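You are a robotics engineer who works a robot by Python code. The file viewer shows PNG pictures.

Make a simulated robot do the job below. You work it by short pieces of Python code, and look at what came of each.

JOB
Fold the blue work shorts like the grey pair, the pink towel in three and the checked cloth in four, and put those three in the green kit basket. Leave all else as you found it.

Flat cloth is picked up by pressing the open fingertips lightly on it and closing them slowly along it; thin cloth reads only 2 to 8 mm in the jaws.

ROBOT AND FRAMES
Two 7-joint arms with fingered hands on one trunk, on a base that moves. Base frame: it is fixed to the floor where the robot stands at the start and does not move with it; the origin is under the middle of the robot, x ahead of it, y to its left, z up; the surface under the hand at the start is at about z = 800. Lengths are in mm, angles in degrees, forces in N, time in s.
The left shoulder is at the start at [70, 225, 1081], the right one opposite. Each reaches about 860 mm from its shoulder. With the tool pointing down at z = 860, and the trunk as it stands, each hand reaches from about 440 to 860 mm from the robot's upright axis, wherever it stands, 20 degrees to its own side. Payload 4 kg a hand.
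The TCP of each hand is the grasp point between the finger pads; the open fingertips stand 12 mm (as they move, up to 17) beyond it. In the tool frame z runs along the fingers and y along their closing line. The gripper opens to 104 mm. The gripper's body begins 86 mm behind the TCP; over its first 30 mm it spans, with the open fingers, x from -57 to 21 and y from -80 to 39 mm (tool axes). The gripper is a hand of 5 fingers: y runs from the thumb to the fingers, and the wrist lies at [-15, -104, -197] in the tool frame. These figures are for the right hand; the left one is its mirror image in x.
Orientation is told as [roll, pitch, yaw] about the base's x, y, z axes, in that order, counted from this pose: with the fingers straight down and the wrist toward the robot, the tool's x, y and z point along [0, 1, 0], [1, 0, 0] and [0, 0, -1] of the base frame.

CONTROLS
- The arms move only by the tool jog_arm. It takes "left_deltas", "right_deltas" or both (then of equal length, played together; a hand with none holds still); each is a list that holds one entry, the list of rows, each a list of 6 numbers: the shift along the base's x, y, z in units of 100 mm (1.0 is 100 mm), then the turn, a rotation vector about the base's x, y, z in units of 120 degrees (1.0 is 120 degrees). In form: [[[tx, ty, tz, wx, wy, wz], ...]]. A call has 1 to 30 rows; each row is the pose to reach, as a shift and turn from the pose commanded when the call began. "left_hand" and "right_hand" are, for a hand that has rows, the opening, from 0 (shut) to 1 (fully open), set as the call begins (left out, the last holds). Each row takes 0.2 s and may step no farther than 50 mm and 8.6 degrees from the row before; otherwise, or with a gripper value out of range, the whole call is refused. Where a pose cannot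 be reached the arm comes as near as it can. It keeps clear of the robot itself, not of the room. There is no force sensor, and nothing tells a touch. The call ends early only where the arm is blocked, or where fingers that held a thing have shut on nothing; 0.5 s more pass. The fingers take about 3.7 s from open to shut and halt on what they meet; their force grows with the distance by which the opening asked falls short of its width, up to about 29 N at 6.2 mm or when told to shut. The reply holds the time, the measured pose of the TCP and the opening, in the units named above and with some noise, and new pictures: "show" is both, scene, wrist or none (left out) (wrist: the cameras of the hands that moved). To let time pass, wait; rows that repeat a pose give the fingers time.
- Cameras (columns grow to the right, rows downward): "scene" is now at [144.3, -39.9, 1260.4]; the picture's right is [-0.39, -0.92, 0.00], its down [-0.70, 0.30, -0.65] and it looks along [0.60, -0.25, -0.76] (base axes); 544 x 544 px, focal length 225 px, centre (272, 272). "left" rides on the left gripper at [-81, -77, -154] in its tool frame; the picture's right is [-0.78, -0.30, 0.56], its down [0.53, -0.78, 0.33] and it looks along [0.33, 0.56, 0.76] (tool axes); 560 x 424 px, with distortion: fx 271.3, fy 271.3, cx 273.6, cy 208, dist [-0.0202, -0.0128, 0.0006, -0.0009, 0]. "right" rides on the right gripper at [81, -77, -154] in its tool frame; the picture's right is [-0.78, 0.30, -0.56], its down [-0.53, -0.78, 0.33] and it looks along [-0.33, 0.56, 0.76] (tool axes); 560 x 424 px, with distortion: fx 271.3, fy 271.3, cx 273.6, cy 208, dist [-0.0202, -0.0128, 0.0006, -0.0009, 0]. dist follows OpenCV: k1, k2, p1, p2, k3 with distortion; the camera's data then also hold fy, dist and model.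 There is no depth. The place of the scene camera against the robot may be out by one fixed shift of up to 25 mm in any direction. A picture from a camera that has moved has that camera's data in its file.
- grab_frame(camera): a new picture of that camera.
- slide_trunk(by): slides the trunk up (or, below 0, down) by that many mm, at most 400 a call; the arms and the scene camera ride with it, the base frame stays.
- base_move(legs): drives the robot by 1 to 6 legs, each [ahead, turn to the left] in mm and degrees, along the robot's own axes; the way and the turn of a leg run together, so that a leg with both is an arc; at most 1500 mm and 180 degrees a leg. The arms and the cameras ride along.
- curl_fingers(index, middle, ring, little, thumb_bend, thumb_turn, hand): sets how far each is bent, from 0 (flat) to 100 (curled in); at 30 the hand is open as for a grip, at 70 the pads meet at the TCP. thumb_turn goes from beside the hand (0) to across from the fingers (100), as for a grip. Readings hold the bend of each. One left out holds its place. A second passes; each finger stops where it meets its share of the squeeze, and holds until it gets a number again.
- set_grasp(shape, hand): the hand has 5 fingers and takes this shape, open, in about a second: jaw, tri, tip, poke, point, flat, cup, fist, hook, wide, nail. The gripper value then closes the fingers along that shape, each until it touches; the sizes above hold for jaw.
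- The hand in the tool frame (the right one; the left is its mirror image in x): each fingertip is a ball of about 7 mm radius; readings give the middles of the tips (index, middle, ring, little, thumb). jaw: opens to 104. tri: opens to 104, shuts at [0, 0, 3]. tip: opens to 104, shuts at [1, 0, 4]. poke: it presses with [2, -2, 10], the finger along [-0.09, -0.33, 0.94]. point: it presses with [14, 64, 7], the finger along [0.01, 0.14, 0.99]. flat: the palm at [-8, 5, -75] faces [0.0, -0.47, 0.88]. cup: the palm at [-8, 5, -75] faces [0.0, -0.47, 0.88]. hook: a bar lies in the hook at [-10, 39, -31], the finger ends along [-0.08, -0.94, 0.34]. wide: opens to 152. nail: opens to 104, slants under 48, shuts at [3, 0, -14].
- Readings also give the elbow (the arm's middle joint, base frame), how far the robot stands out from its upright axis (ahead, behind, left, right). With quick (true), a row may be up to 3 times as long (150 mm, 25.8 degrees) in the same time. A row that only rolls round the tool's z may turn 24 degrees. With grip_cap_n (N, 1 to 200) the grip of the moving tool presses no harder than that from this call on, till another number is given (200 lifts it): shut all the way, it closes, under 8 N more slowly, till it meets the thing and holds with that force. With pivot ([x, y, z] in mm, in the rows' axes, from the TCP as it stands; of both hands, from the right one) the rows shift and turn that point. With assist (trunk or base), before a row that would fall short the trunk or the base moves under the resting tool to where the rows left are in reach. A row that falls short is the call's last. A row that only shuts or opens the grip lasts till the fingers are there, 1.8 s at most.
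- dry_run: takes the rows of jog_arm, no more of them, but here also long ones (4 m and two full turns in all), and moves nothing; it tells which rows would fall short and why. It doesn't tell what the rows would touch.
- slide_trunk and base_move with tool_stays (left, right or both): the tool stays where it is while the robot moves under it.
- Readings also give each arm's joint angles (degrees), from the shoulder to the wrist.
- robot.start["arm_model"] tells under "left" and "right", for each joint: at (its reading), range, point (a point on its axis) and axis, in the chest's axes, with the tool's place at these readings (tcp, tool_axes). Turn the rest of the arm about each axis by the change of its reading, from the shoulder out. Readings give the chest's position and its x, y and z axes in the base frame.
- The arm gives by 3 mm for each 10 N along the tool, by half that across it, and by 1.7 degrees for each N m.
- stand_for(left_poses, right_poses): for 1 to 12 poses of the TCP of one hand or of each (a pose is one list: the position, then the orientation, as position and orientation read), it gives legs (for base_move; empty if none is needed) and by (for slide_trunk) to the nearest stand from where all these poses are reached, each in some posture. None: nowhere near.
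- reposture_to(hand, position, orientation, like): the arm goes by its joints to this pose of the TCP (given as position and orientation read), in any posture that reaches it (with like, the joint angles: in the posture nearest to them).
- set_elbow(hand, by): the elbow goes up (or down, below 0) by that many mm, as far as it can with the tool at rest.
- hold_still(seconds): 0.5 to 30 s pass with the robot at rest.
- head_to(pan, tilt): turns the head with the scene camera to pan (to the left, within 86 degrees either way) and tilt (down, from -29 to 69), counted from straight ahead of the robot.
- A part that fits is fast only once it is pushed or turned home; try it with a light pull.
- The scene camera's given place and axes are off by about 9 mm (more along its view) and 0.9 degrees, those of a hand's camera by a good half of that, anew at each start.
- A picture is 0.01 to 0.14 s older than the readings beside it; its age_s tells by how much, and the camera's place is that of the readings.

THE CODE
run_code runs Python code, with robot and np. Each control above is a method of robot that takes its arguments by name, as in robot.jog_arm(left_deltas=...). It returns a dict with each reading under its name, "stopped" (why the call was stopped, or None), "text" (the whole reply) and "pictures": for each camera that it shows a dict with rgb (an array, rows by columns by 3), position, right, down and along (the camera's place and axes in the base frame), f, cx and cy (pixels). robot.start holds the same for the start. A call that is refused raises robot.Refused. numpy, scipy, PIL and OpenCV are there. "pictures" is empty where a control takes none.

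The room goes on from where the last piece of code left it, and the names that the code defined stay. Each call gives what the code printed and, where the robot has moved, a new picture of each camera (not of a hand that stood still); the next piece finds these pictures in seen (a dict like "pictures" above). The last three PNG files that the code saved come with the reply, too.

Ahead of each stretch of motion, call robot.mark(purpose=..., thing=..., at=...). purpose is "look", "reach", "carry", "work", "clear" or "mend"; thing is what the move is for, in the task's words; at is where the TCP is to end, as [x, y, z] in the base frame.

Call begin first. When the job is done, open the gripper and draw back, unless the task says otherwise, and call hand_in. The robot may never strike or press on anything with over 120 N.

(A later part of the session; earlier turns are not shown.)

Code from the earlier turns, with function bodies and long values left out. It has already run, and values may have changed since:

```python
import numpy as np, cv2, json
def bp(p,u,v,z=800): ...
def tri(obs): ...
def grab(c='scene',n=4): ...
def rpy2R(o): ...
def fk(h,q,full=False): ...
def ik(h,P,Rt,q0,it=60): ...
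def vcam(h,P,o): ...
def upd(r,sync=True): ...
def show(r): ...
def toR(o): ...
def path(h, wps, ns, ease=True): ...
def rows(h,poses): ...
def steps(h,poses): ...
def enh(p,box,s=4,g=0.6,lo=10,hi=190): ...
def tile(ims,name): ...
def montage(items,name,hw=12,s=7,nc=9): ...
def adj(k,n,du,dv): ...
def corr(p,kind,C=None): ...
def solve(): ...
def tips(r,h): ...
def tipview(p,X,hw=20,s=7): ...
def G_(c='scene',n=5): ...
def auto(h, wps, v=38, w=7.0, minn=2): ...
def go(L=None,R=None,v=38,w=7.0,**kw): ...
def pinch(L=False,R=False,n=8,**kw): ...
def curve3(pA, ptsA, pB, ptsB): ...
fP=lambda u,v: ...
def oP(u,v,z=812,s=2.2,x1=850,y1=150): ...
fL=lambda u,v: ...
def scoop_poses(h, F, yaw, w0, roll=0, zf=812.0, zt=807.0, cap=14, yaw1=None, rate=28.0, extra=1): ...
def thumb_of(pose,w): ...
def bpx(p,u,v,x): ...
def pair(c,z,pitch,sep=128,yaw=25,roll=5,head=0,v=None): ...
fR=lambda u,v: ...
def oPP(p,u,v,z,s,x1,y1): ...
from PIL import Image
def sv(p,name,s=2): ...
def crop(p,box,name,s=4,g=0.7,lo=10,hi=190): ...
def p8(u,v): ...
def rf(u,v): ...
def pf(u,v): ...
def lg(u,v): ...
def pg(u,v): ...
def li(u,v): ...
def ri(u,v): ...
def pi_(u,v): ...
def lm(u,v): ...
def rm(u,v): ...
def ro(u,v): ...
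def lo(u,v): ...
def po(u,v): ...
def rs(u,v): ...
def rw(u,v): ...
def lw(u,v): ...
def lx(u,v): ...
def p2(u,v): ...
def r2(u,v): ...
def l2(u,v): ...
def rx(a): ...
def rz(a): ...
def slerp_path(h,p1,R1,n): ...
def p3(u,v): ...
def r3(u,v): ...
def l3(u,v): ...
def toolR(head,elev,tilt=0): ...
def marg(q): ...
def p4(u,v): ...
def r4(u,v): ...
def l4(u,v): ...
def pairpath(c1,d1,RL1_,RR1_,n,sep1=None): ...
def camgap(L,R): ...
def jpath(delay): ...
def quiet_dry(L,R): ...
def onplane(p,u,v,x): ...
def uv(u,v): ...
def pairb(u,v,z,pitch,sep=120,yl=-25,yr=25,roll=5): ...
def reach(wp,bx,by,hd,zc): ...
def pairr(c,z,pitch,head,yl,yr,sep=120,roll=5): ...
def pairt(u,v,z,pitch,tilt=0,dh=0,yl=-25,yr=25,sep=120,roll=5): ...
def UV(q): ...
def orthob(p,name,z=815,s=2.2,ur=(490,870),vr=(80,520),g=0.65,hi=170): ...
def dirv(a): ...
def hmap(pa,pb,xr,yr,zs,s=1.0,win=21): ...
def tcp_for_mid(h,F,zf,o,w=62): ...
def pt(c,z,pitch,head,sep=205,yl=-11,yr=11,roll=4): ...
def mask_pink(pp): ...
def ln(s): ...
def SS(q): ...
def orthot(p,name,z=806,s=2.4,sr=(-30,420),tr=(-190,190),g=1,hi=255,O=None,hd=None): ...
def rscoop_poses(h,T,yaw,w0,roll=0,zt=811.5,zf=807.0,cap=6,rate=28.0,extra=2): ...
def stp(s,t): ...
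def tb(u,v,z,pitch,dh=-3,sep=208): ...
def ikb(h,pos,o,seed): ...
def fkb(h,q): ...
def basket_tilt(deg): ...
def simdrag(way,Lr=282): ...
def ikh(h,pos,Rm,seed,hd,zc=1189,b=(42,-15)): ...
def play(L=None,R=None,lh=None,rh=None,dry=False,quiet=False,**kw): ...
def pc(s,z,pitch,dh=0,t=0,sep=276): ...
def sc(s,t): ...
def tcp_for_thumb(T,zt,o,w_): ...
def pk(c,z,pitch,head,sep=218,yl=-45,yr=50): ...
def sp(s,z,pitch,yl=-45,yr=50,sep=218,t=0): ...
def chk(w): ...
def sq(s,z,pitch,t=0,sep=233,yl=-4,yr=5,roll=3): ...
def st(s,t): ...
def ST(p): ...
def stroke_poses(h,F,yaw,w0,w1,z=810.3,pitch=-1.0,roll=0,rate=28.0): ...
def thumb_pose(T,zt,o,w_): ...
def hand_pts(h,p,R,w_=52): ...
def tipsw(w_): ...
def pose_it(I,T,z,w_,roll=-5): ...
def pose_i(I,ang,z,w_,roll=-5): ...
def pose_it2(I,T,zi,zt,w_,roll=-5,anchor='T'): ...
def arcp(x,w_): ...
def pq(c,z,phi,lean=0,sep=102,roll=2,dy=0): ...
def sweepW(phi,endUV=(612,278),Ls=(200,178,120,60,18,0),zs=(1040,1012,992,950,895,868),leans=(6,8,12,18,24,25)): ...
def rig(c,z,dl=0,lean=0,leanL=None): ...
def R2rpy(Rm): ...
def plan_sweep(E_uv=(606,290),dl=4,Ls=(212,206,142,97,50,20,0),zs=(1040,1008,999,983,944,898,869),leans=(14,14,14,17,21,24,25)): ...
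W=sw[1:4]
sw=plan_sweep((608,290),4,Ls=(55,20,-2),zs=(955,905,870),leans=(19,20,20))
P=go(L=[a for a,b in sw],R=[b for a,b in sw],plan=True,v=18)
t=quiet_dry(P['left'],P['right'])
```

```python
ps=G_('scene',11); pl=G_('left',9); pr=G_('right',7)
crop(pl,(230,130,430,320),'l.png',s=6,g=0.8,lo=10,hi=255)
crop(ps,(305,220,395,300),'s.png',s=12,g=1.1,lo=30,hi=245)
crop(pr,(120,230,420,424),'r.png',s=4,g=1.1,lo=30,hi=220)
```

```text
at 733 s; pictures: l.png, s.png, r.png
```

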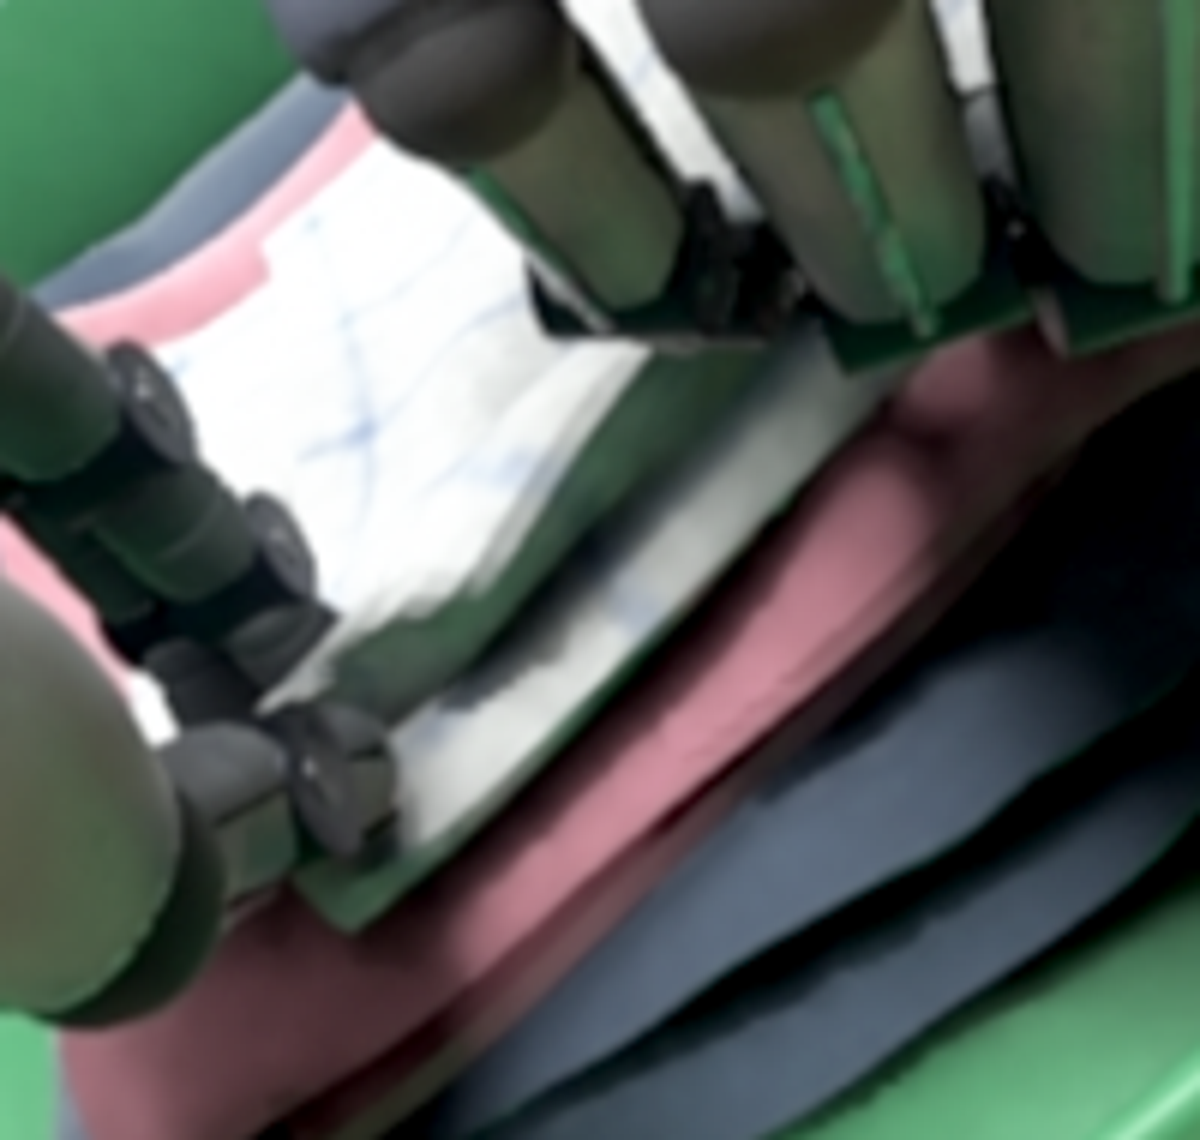

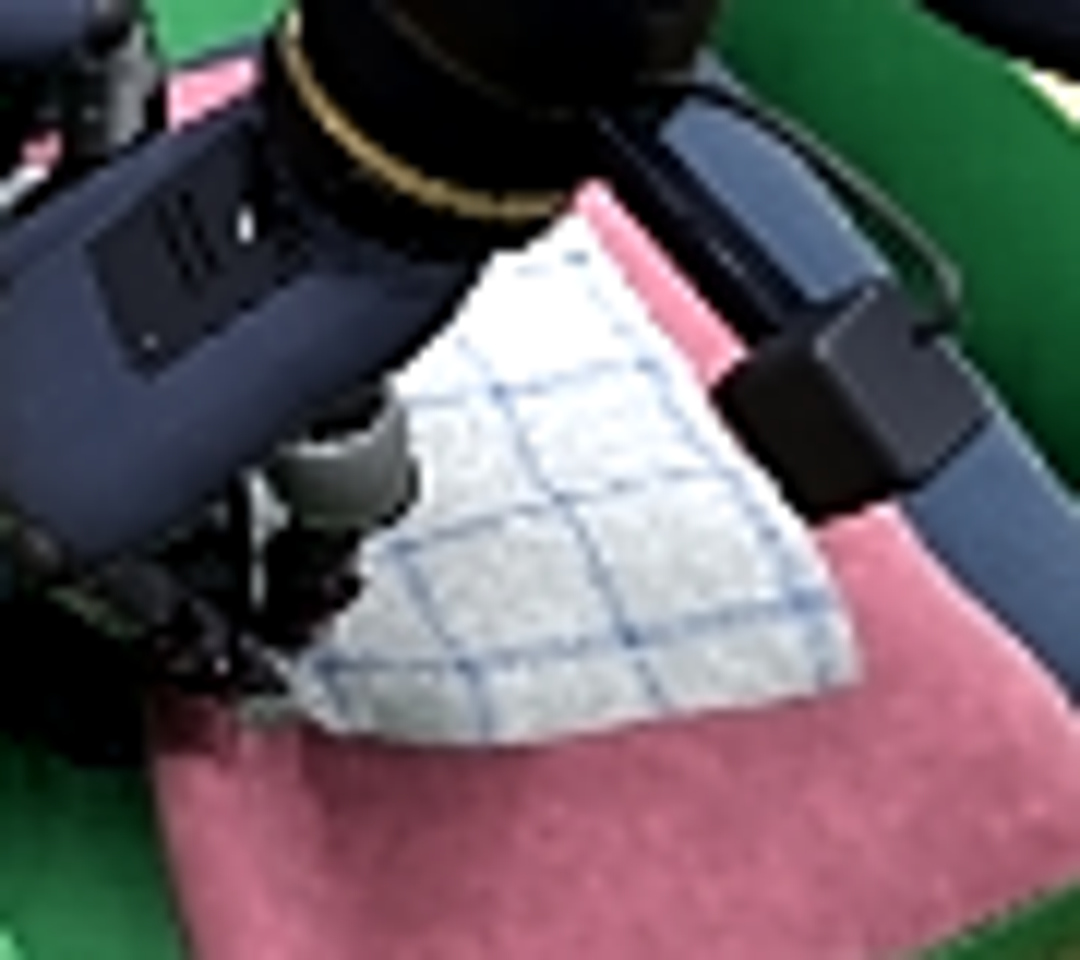

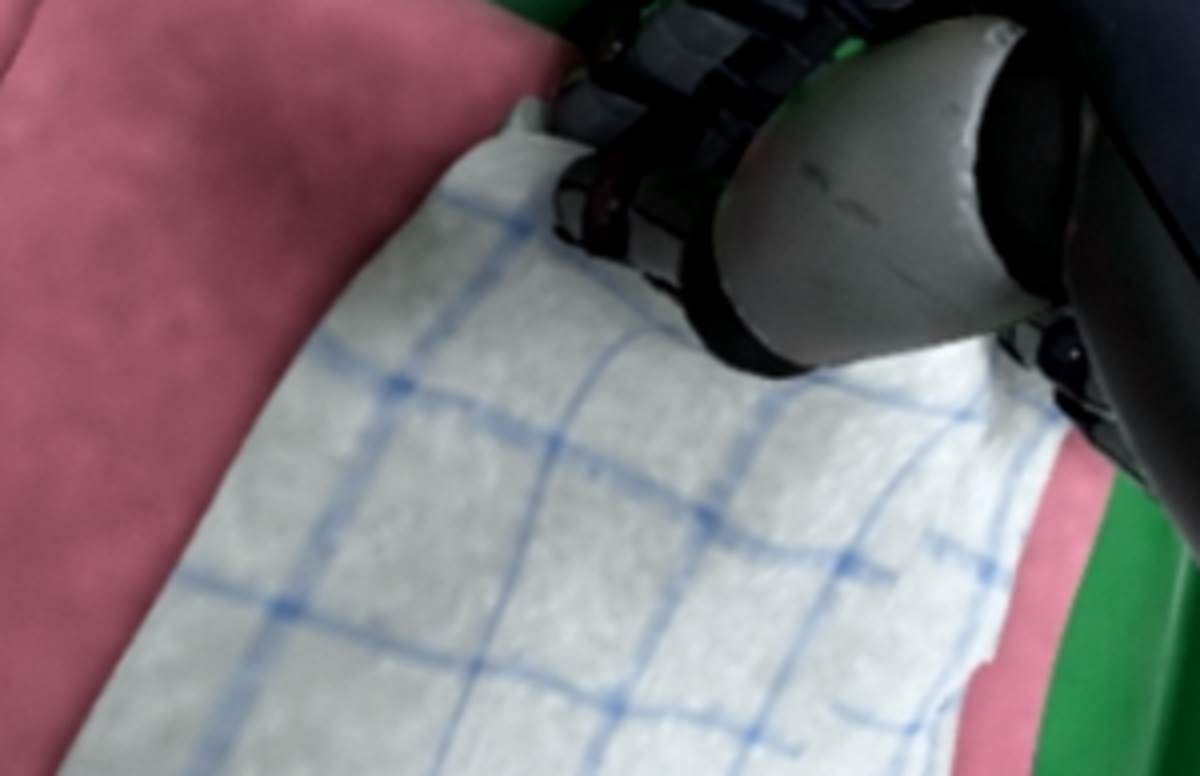

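```python
up=plan_sweep((604,290),3,Ls=(25,100,190,214),zs=(935,1035,1062,1044),leans=(20,20,22,24))
sw=plan_sweep((604,290),3,Ls=(208,152,122,92,38,0),zs=(1007,998,976,950,902,870),leans=(24,23,22,21,20,20))
W=up+sw
P=go(L=[a for a,b in W],R=[b for a,b in W],plan=True,v=26); print(quiet_dry(P['left'],P['right']))
P=go(L=[a for a,b in up],R=[b for a,b in up],plan=True,v=26)
t=quiet_dry(P['left'],P['right']); print(t)
if 'every row' in t:
    robot.mark(purpose='mend',thing='checked cloth (lift to lay it flat on the towel)',at=list(np.round(up[-1][0][0])))
    r=play(P['left'],P['right'])
    print(r['left_fingertips'][4],r['right_fingertips'][4])
    ps=G_('scene',5); pl=G_('left',3); pr=G_('right',3)
    crop(ps,(300,130,460,310),'s.png',s=6,g=1.0,lo=20,hi=255)
    Image.fromarray(np.hstack([pl['rgb'],pr['rgb']]).astype(np.uint8)).resize((1680,636)).save('w.png')
```

```text
every row is in reach
every row is in reach
t 736.9 stopped None chest [43.0, -255.9, 1187.9] base [44.5, -258.5, -7.9]
  left [700.6, -533.1, 1044.4] [0.8, -23.8, -76.1] w 0.0 q [86.2, -4.2, -80.8, 39.8, 114.2, -39.7, -40.4] elb [461.0, -131.0, 1170.0]
  right [591.5, -574.7, 1043.9] [-1.0, 24.2, 104.0] w 0.0 q [98.5, 37.7, -90.1, 72.6, 107.2, -93.0, -76.1] elb [324.0, -709.0, 1228.0]
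[-2.3, -8.8, 2.1] [-0.9, -12.9, 2.2]
at 737 s; pictures: scene, right, left, s.png, w.png
```

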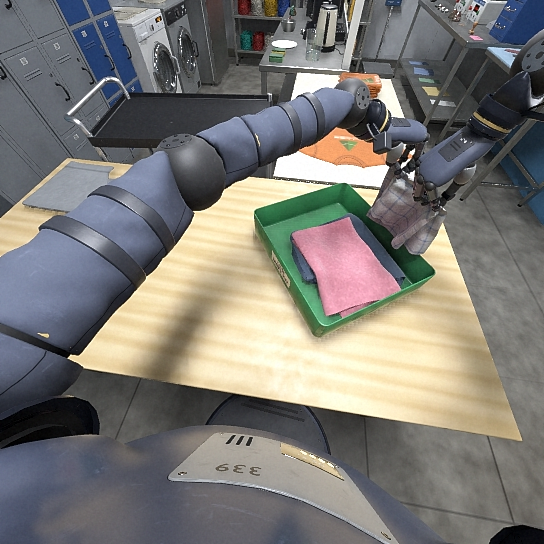

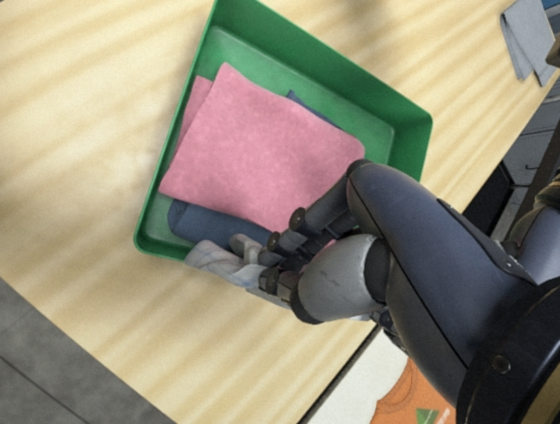

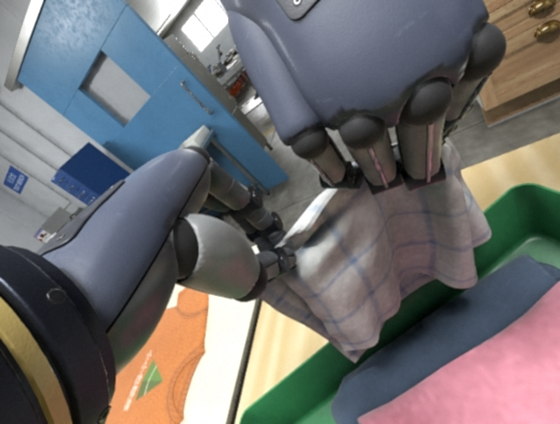

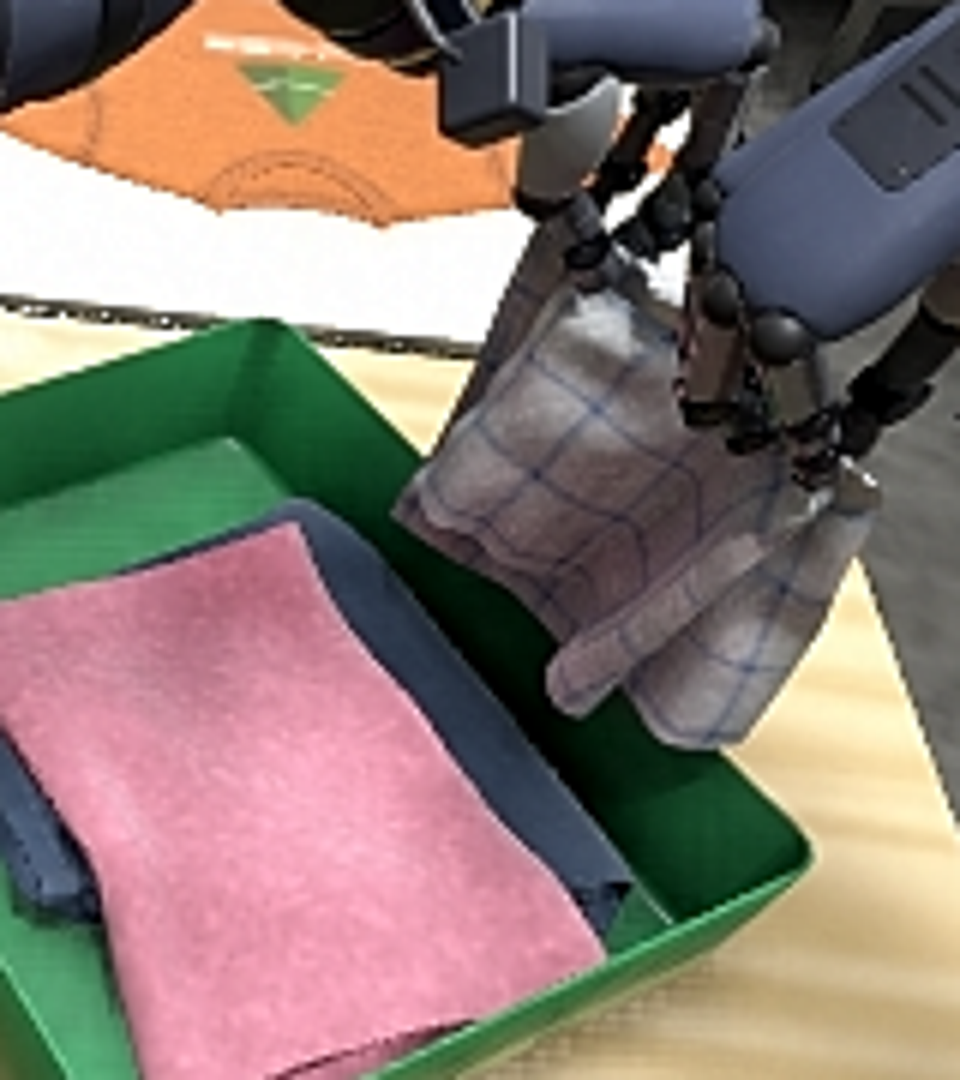

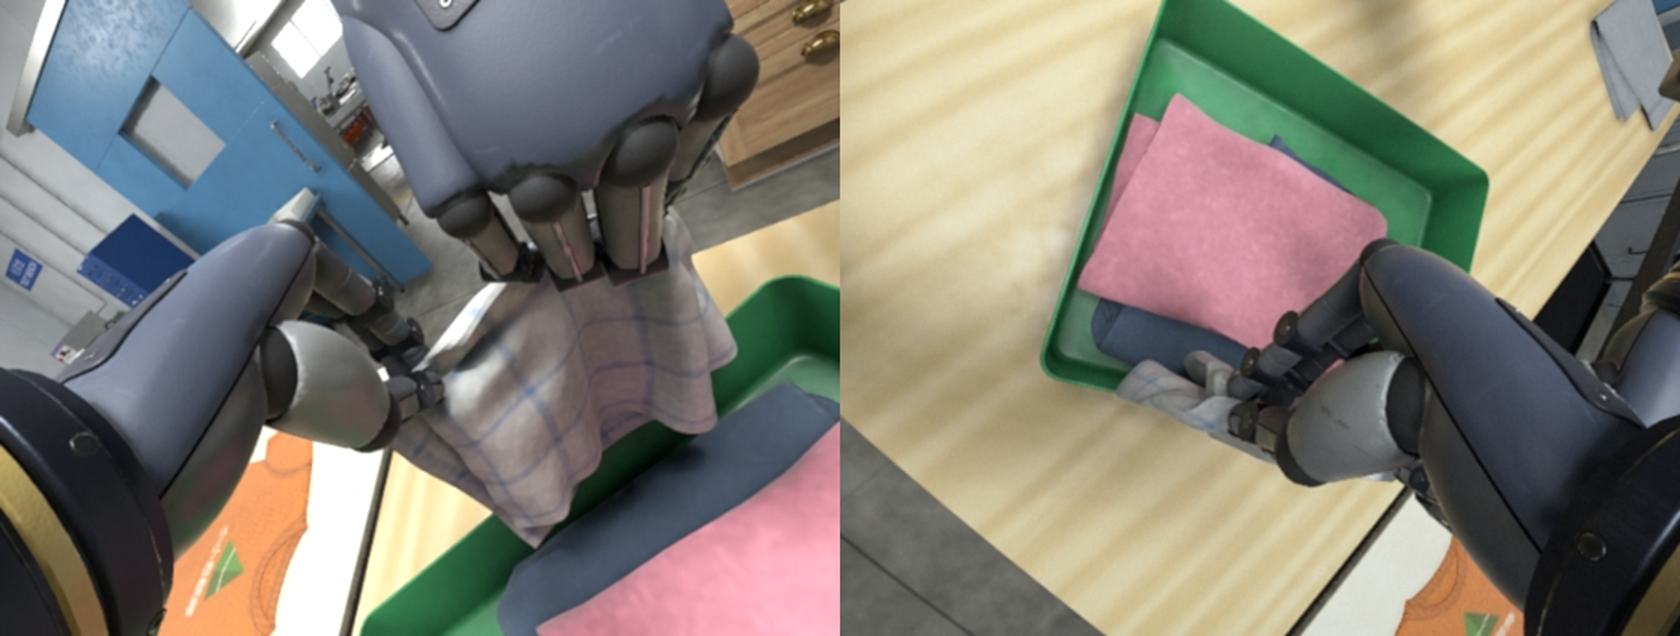

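```python
sw=plan_sweep((604,290),3,Ls=(212,168,132,100,42,0),zs=(998,990,970,946,900,871),leans=(22,21,20,20,20,20))
P=go(L=[a for a,b in sw],R=[b for a,b in sw],plan=True,v=22)
t=quiet_dry(P['left'],P['right']); print(t,len(P['left']))
if 'every row' in t:
    robot.mark(purpose='carry',thing='checked cloth (lay it on the towel in the basket)',at=list(np.round(sw[-1][0][0])))
    r=play(P['left'],P['right'])
    ps=G_('scene',9); pl=G_('left',5); pr=G_('right',5)
    crop(pl,(230,130,430,320),'l.png',s=6,g=0.8,lo=10,hi=255)
    crop(ps,(290,210,400,310),'s.png',s=10,g=1.1,lo=30,hi=245)
    crop(pr,(120,230,420,424),'r.png',s=4,g=1.1,lo=30,hi=220)
```

```text
every row is in reach 15
t 742.0 stopped None chest [43.0, -255.9, 1188.3] base [44.5, -258.5, -7.9]
  left [623.8, -332.7, 871.0] [0.6, -20.2, -75.8] w 0.0 q [70.0, 33.8, -89.8, 85.1, 104.5, -24.5, -36.6] elb [432.0, 86.0, 1091.0]
  right [514.8, -375.0, 871.5] [-0.1, 20.2, 104.2] w 0.0 q [83.2, 25.6, -97.5, 92.2, 96.0, -68.1, -48.1] elb [365.0, -654.0, 1150.0]
at 742 s; pictures: scene, right, left, l.png, s.png, r.png
```

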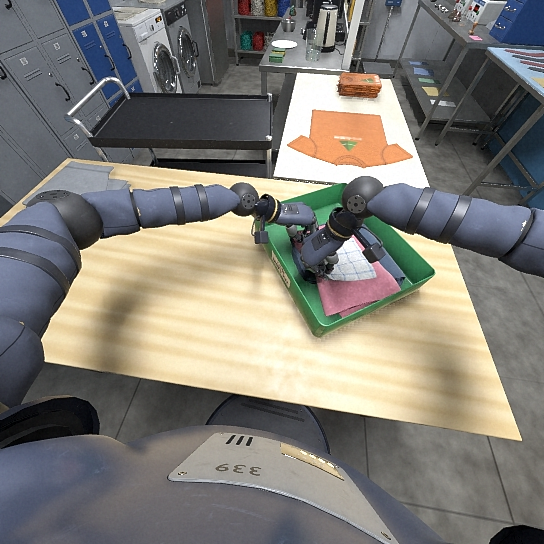

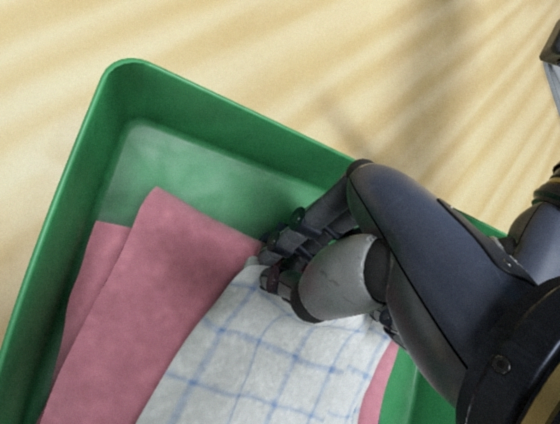

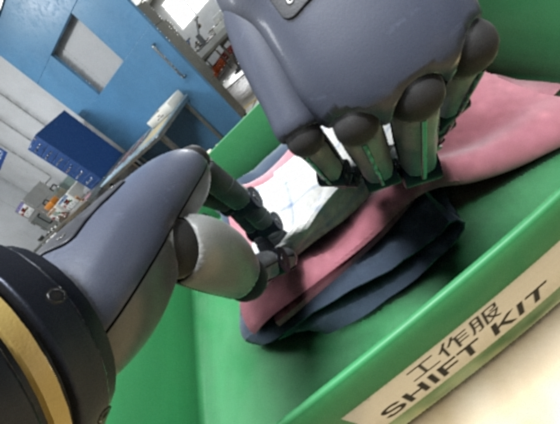

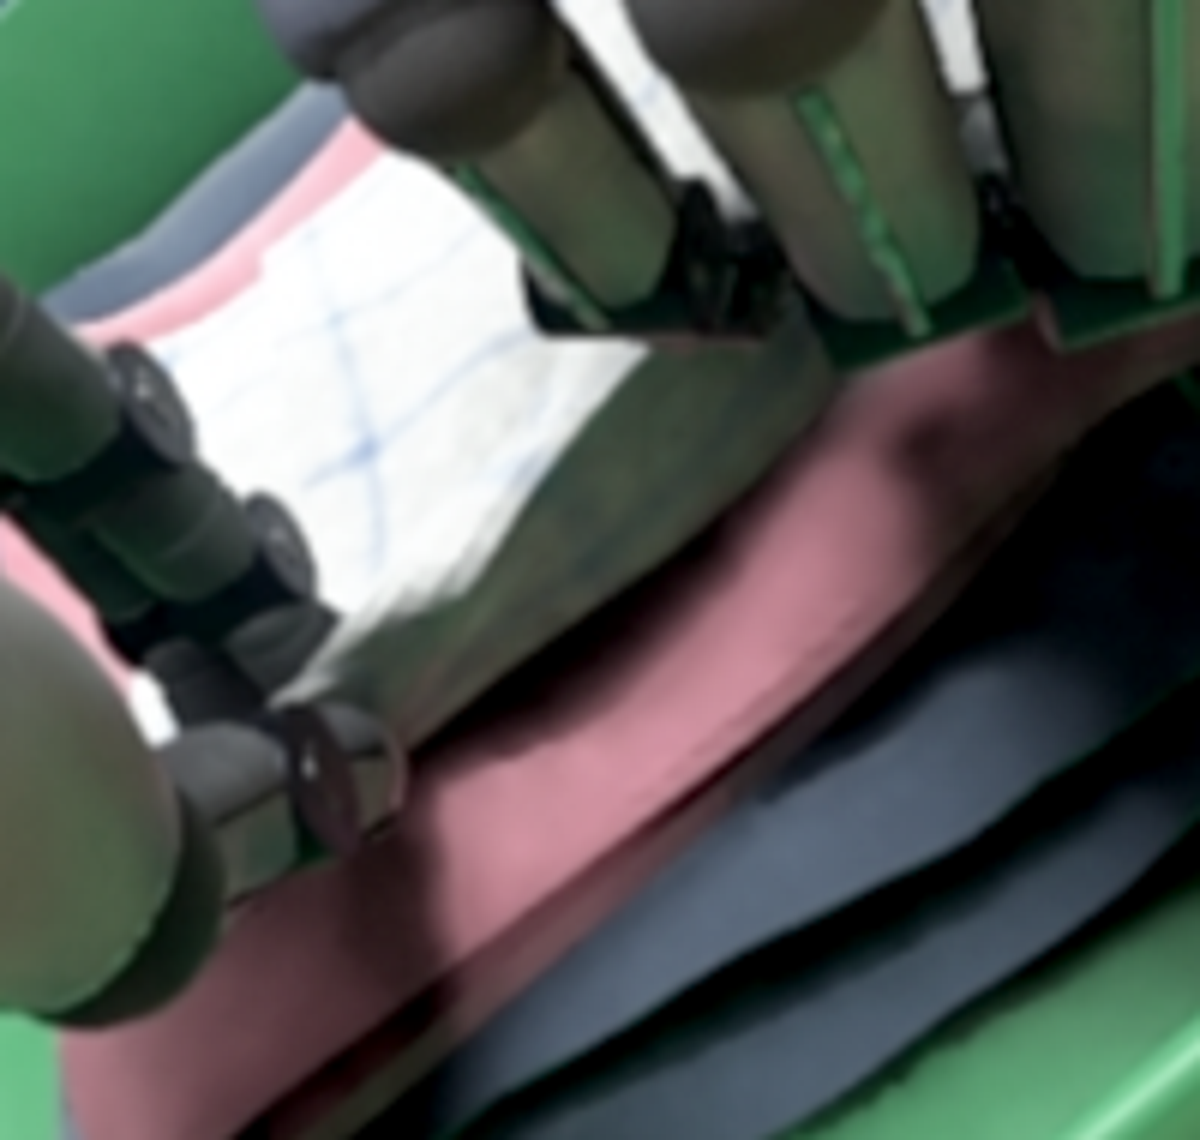

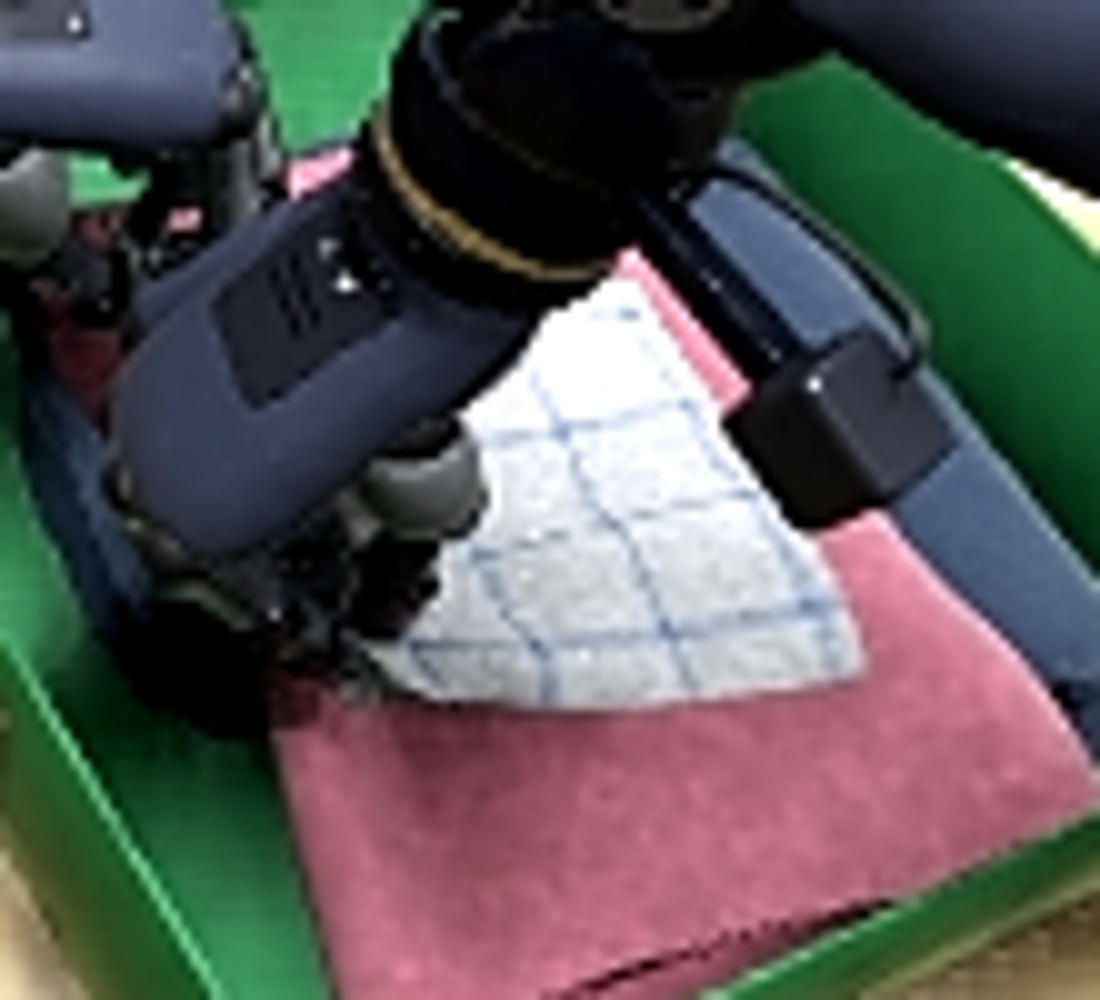

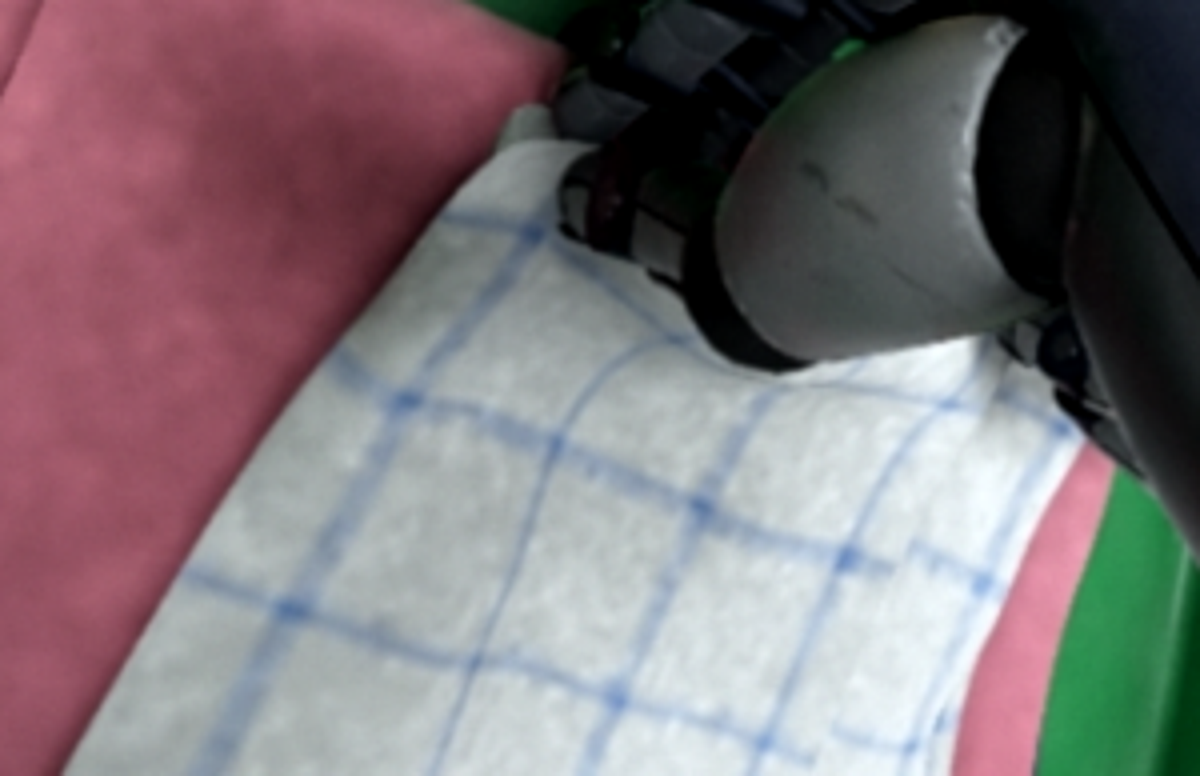

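```python
robot.mark(purpose='clear',thing='checked cloth',at=[600,-250,1000])
rel=plan_sweep((604,290),3,Ls=(-2,),zs=(875,),leans=(18,))[0]
r=play(slerp_path('left',rel[0][0],rel[0][1],5),slerp_path('right',rel[1][0],rel[1][1],5),lh=0.38,rh=0.38,quiet=True); print(r['stopped'],r['left_width'],r['right_width'])
up=plan_sweep((604,290),3,Ls=(-6,-8),zs=(905,965),leans=(15,10))
wl=[(*up[0][0],12),up[1][0],([590,-170,1010],[0,-12,-60])]; wr=[(*up[0][1],12),up[1][1],([400,-520,1010],[0,0,70])]
P=go(L=wl,R=wr,plan=True,v=32)
t=quiet_dry(P['left'],P['right']); print(t)
if 'every row' in t:
    r=play(P['left'],P['right'])
    ps=G_('scene',11); pl=G_('left',5); pr=G_('right',5)
    crop(ps,(270,195,420,335),'s.png',s=8,g=1.1,lo=30,hi=250)
    orthob(ps,'b.png',z=856,s=3,ur=(530,830),vr=(100,430),g=1.2,hi=255)
    Image.fromarray(np.hstack([pl['rgb'],pr['rgb']]).astype(np.uint8)).resize((1680,636)).save('w.png')
```

```text
None 39.6 40.7
every row is in reach
t 747.1 stopped None chest [43.1, -255.9, 1188.8] base [44.4, -258.5, -7.9]
  left [589.4, -170.8, 1011.0] [-0.2, -12.2, -60.3] w 39.6 q [95.1, 62.2, -97.5, 112.7, 93.9, -37.2, -3.6] elb [351.0, 214.0, 1201.0]
  right [399.8, -520.0, 1010.1] [-0.1, 0.0, 70.2] w 40.7 q [87.1, 76.3, -83.0, 126.1, 110.7, -61.6, -32.6] elb [134.0, -815.0, 1186.0]
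at 747 s; pictures: scene, right, left, s.png, b.png, w.png
```

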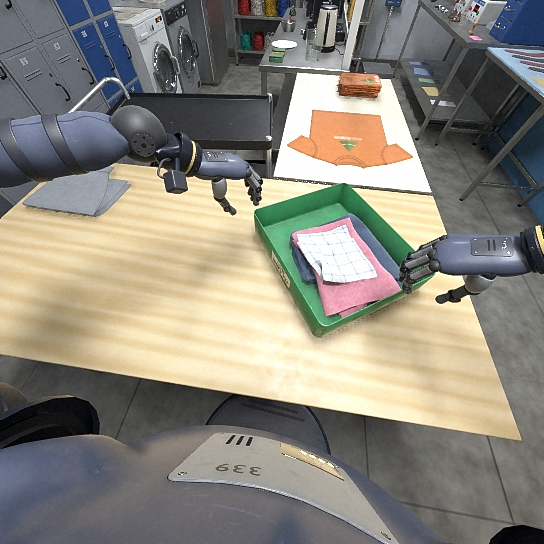

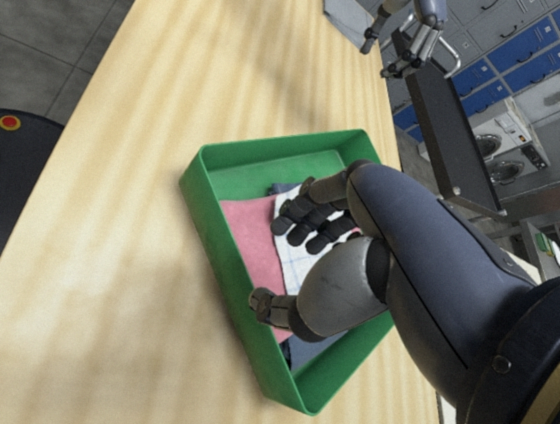

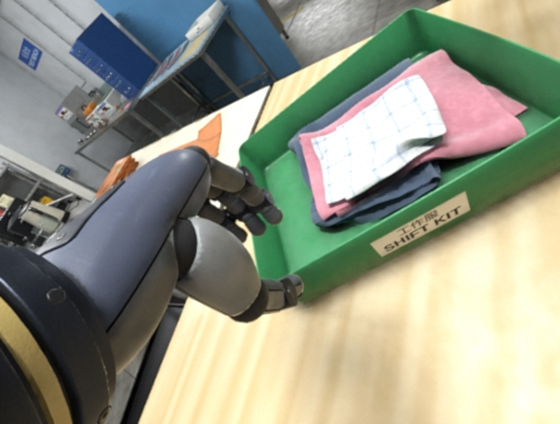

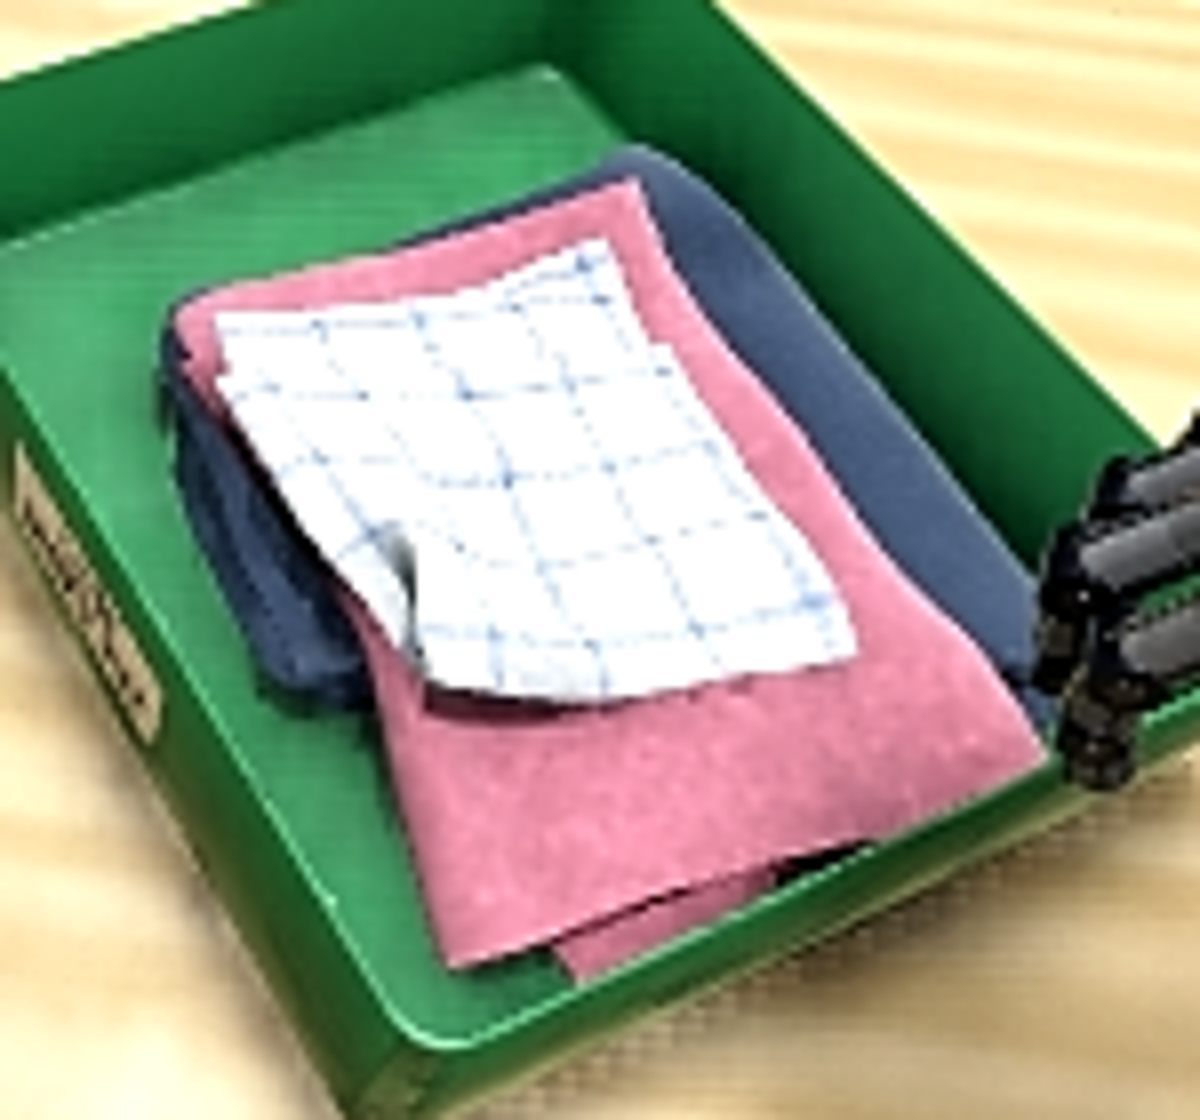

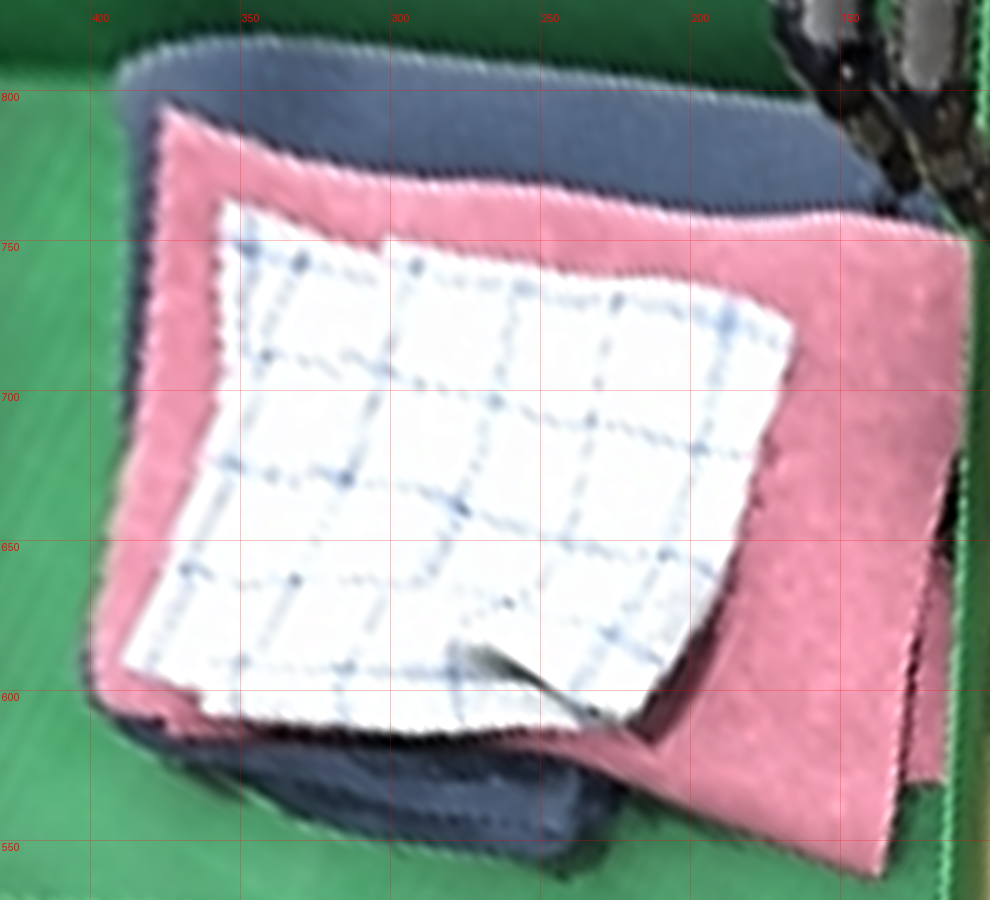

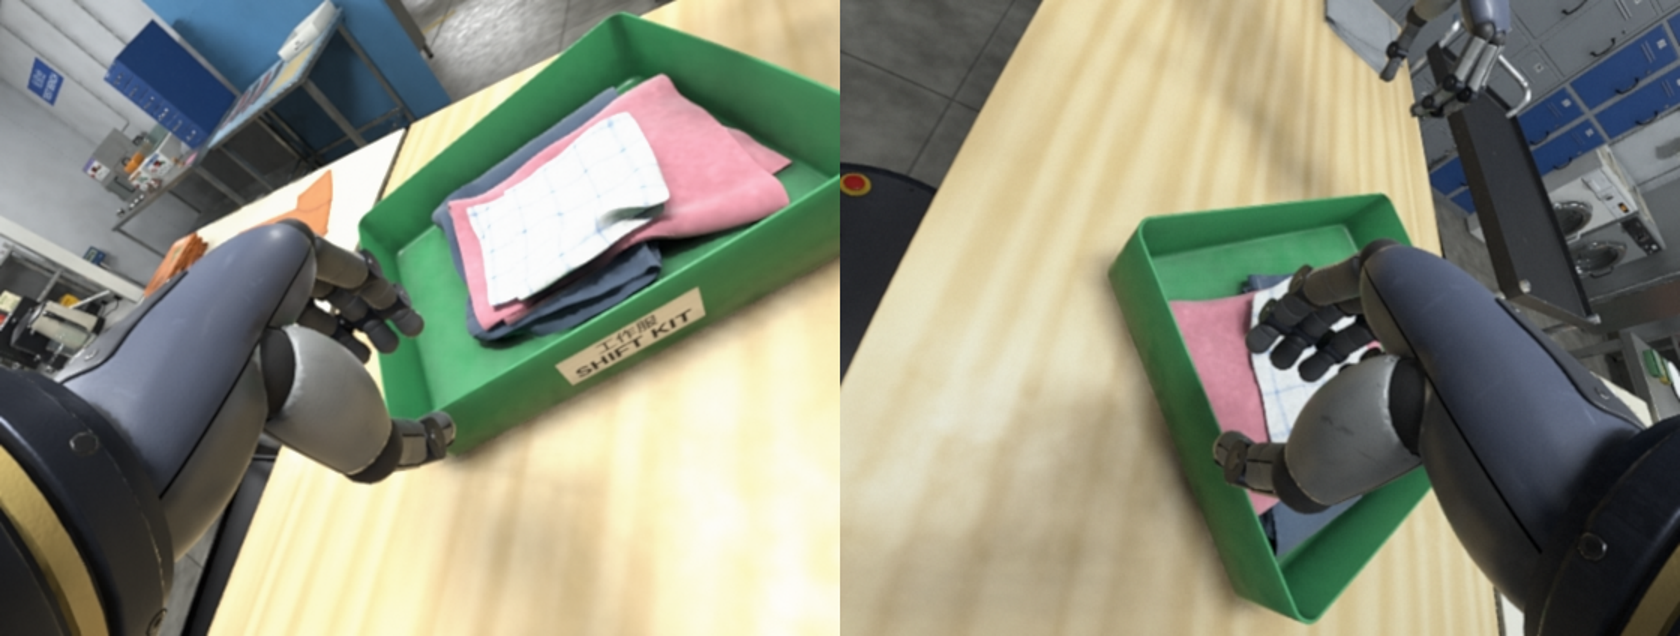

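```python
crop(pl,(295,60,460,225),'l.png',s=7,g=2.2,lo=120,hi=255)
crop(ps,(325,215,375,260),'s.png',s=20,g=2.0,lo=130,hi=255)
for a,b in[((354,238.1),(335.3,128)),((377.3,276.3),(418.7,74.7)),((346,224.8),(311.5,139))]:
    X,e=tri([(ps,*a),(pl,*b)]); print(X.round(0),UV(X),e)
```

```text
[ 675. -483.  836.] [770. 309. 836.] [array([ 0.1, -0.3]), array([0.4, 0.2])]
[ 531. -524.  851.] [727. 166. 851.] [array([ 0.1, -0.1]), array([0.1, 0.1])]
[ 712. -458.  851.] [769. 355. 851.] [array([ 0., -0.]), array([-0.,  0.])]
at 747 s; pictures: l.png, s.png
```

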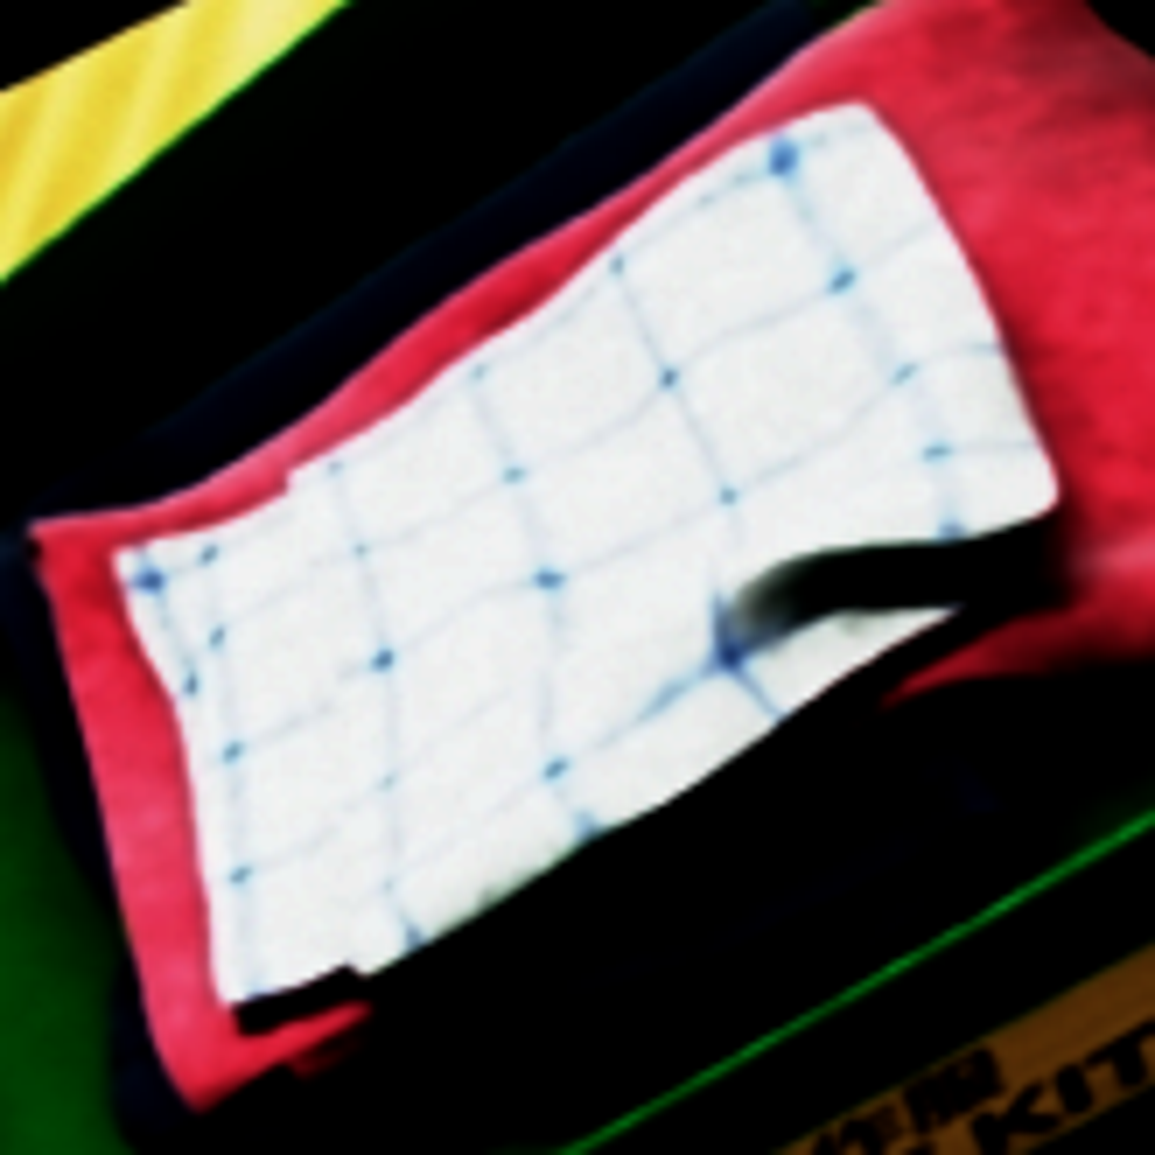

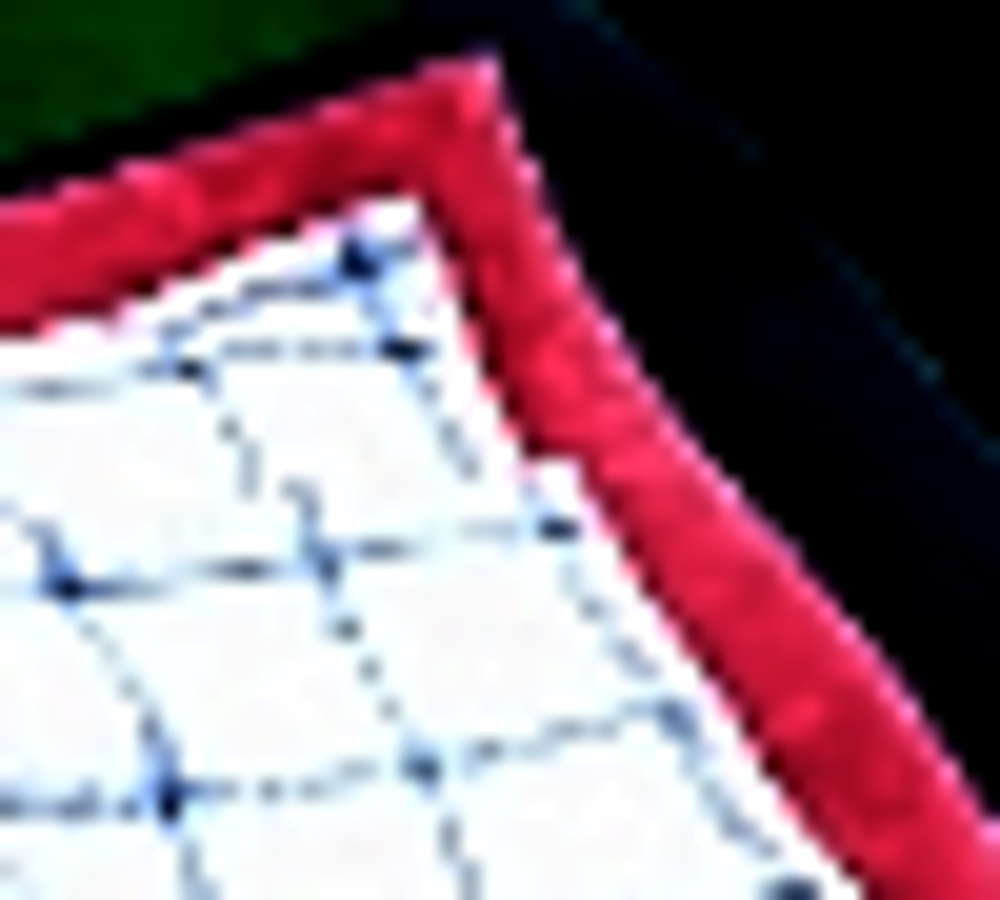

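```python
Lc=lambda x,y:(295+x/7-0.5,60+y/7-0.5); Sc=lambda x,y:(325+x/20-0.5,215+y/20-0.5)
for nm,a,b in[('A node',(553,527),(335,467)),('A',(575,460),(290,473)),('B node',(403,348),(210,553)),('C node',(355,258),(150,580)),('C',(415,200),(113,552)),('n2',(320,560),(360,550)),('n3',(675,718),(480,372)),('n4',(420,767),(514,474)),('n5',(168,795),(547,579)),('n6',(65,585),(383,659))]:
    X,e=tri([(ps,*Sc(*a)),(pl,*Lc(*b))]); print(nm,UV(X),e)
```

```text
A node [752. 299. 844.] [array([ 0.1, -0.2]), array([0.3, 0.1])]
A [763. 308. 843.] [array([ 0., -0.]), array([0., 0.])]
B node [750. 336. 847.] [array([ 0.1, -0.1]), array([0.1, 0.1])]
C node [752. 352. 851.] [array([ 0. , -0.1]), array([0.1, 0. ])]
C [764. 355. 856.] [array([ 0.1, -0.3]), array([0.4, 0.2])]
n2 [713. 308. 848.] [array([ 0.1, -0.3]), array([0.4, 0.2])]
n3 [742. 260. 847.] [array([ 0.1, -0.2]), array([0.2, 0.1])]
n4 [705. 271. 846.] [array([ 0.1, -0.3]), array([0.5, 0.3])]
n5 [667. 282. 848.] [array([ 0.1, -0.2]), array([0.4, 0.2])]
n6 [674. 319. 851.] [array([ 0.1, -0.2]), array([0.3, 0.2])]
at 747 s; pictures: none, as the robot has not moved
```

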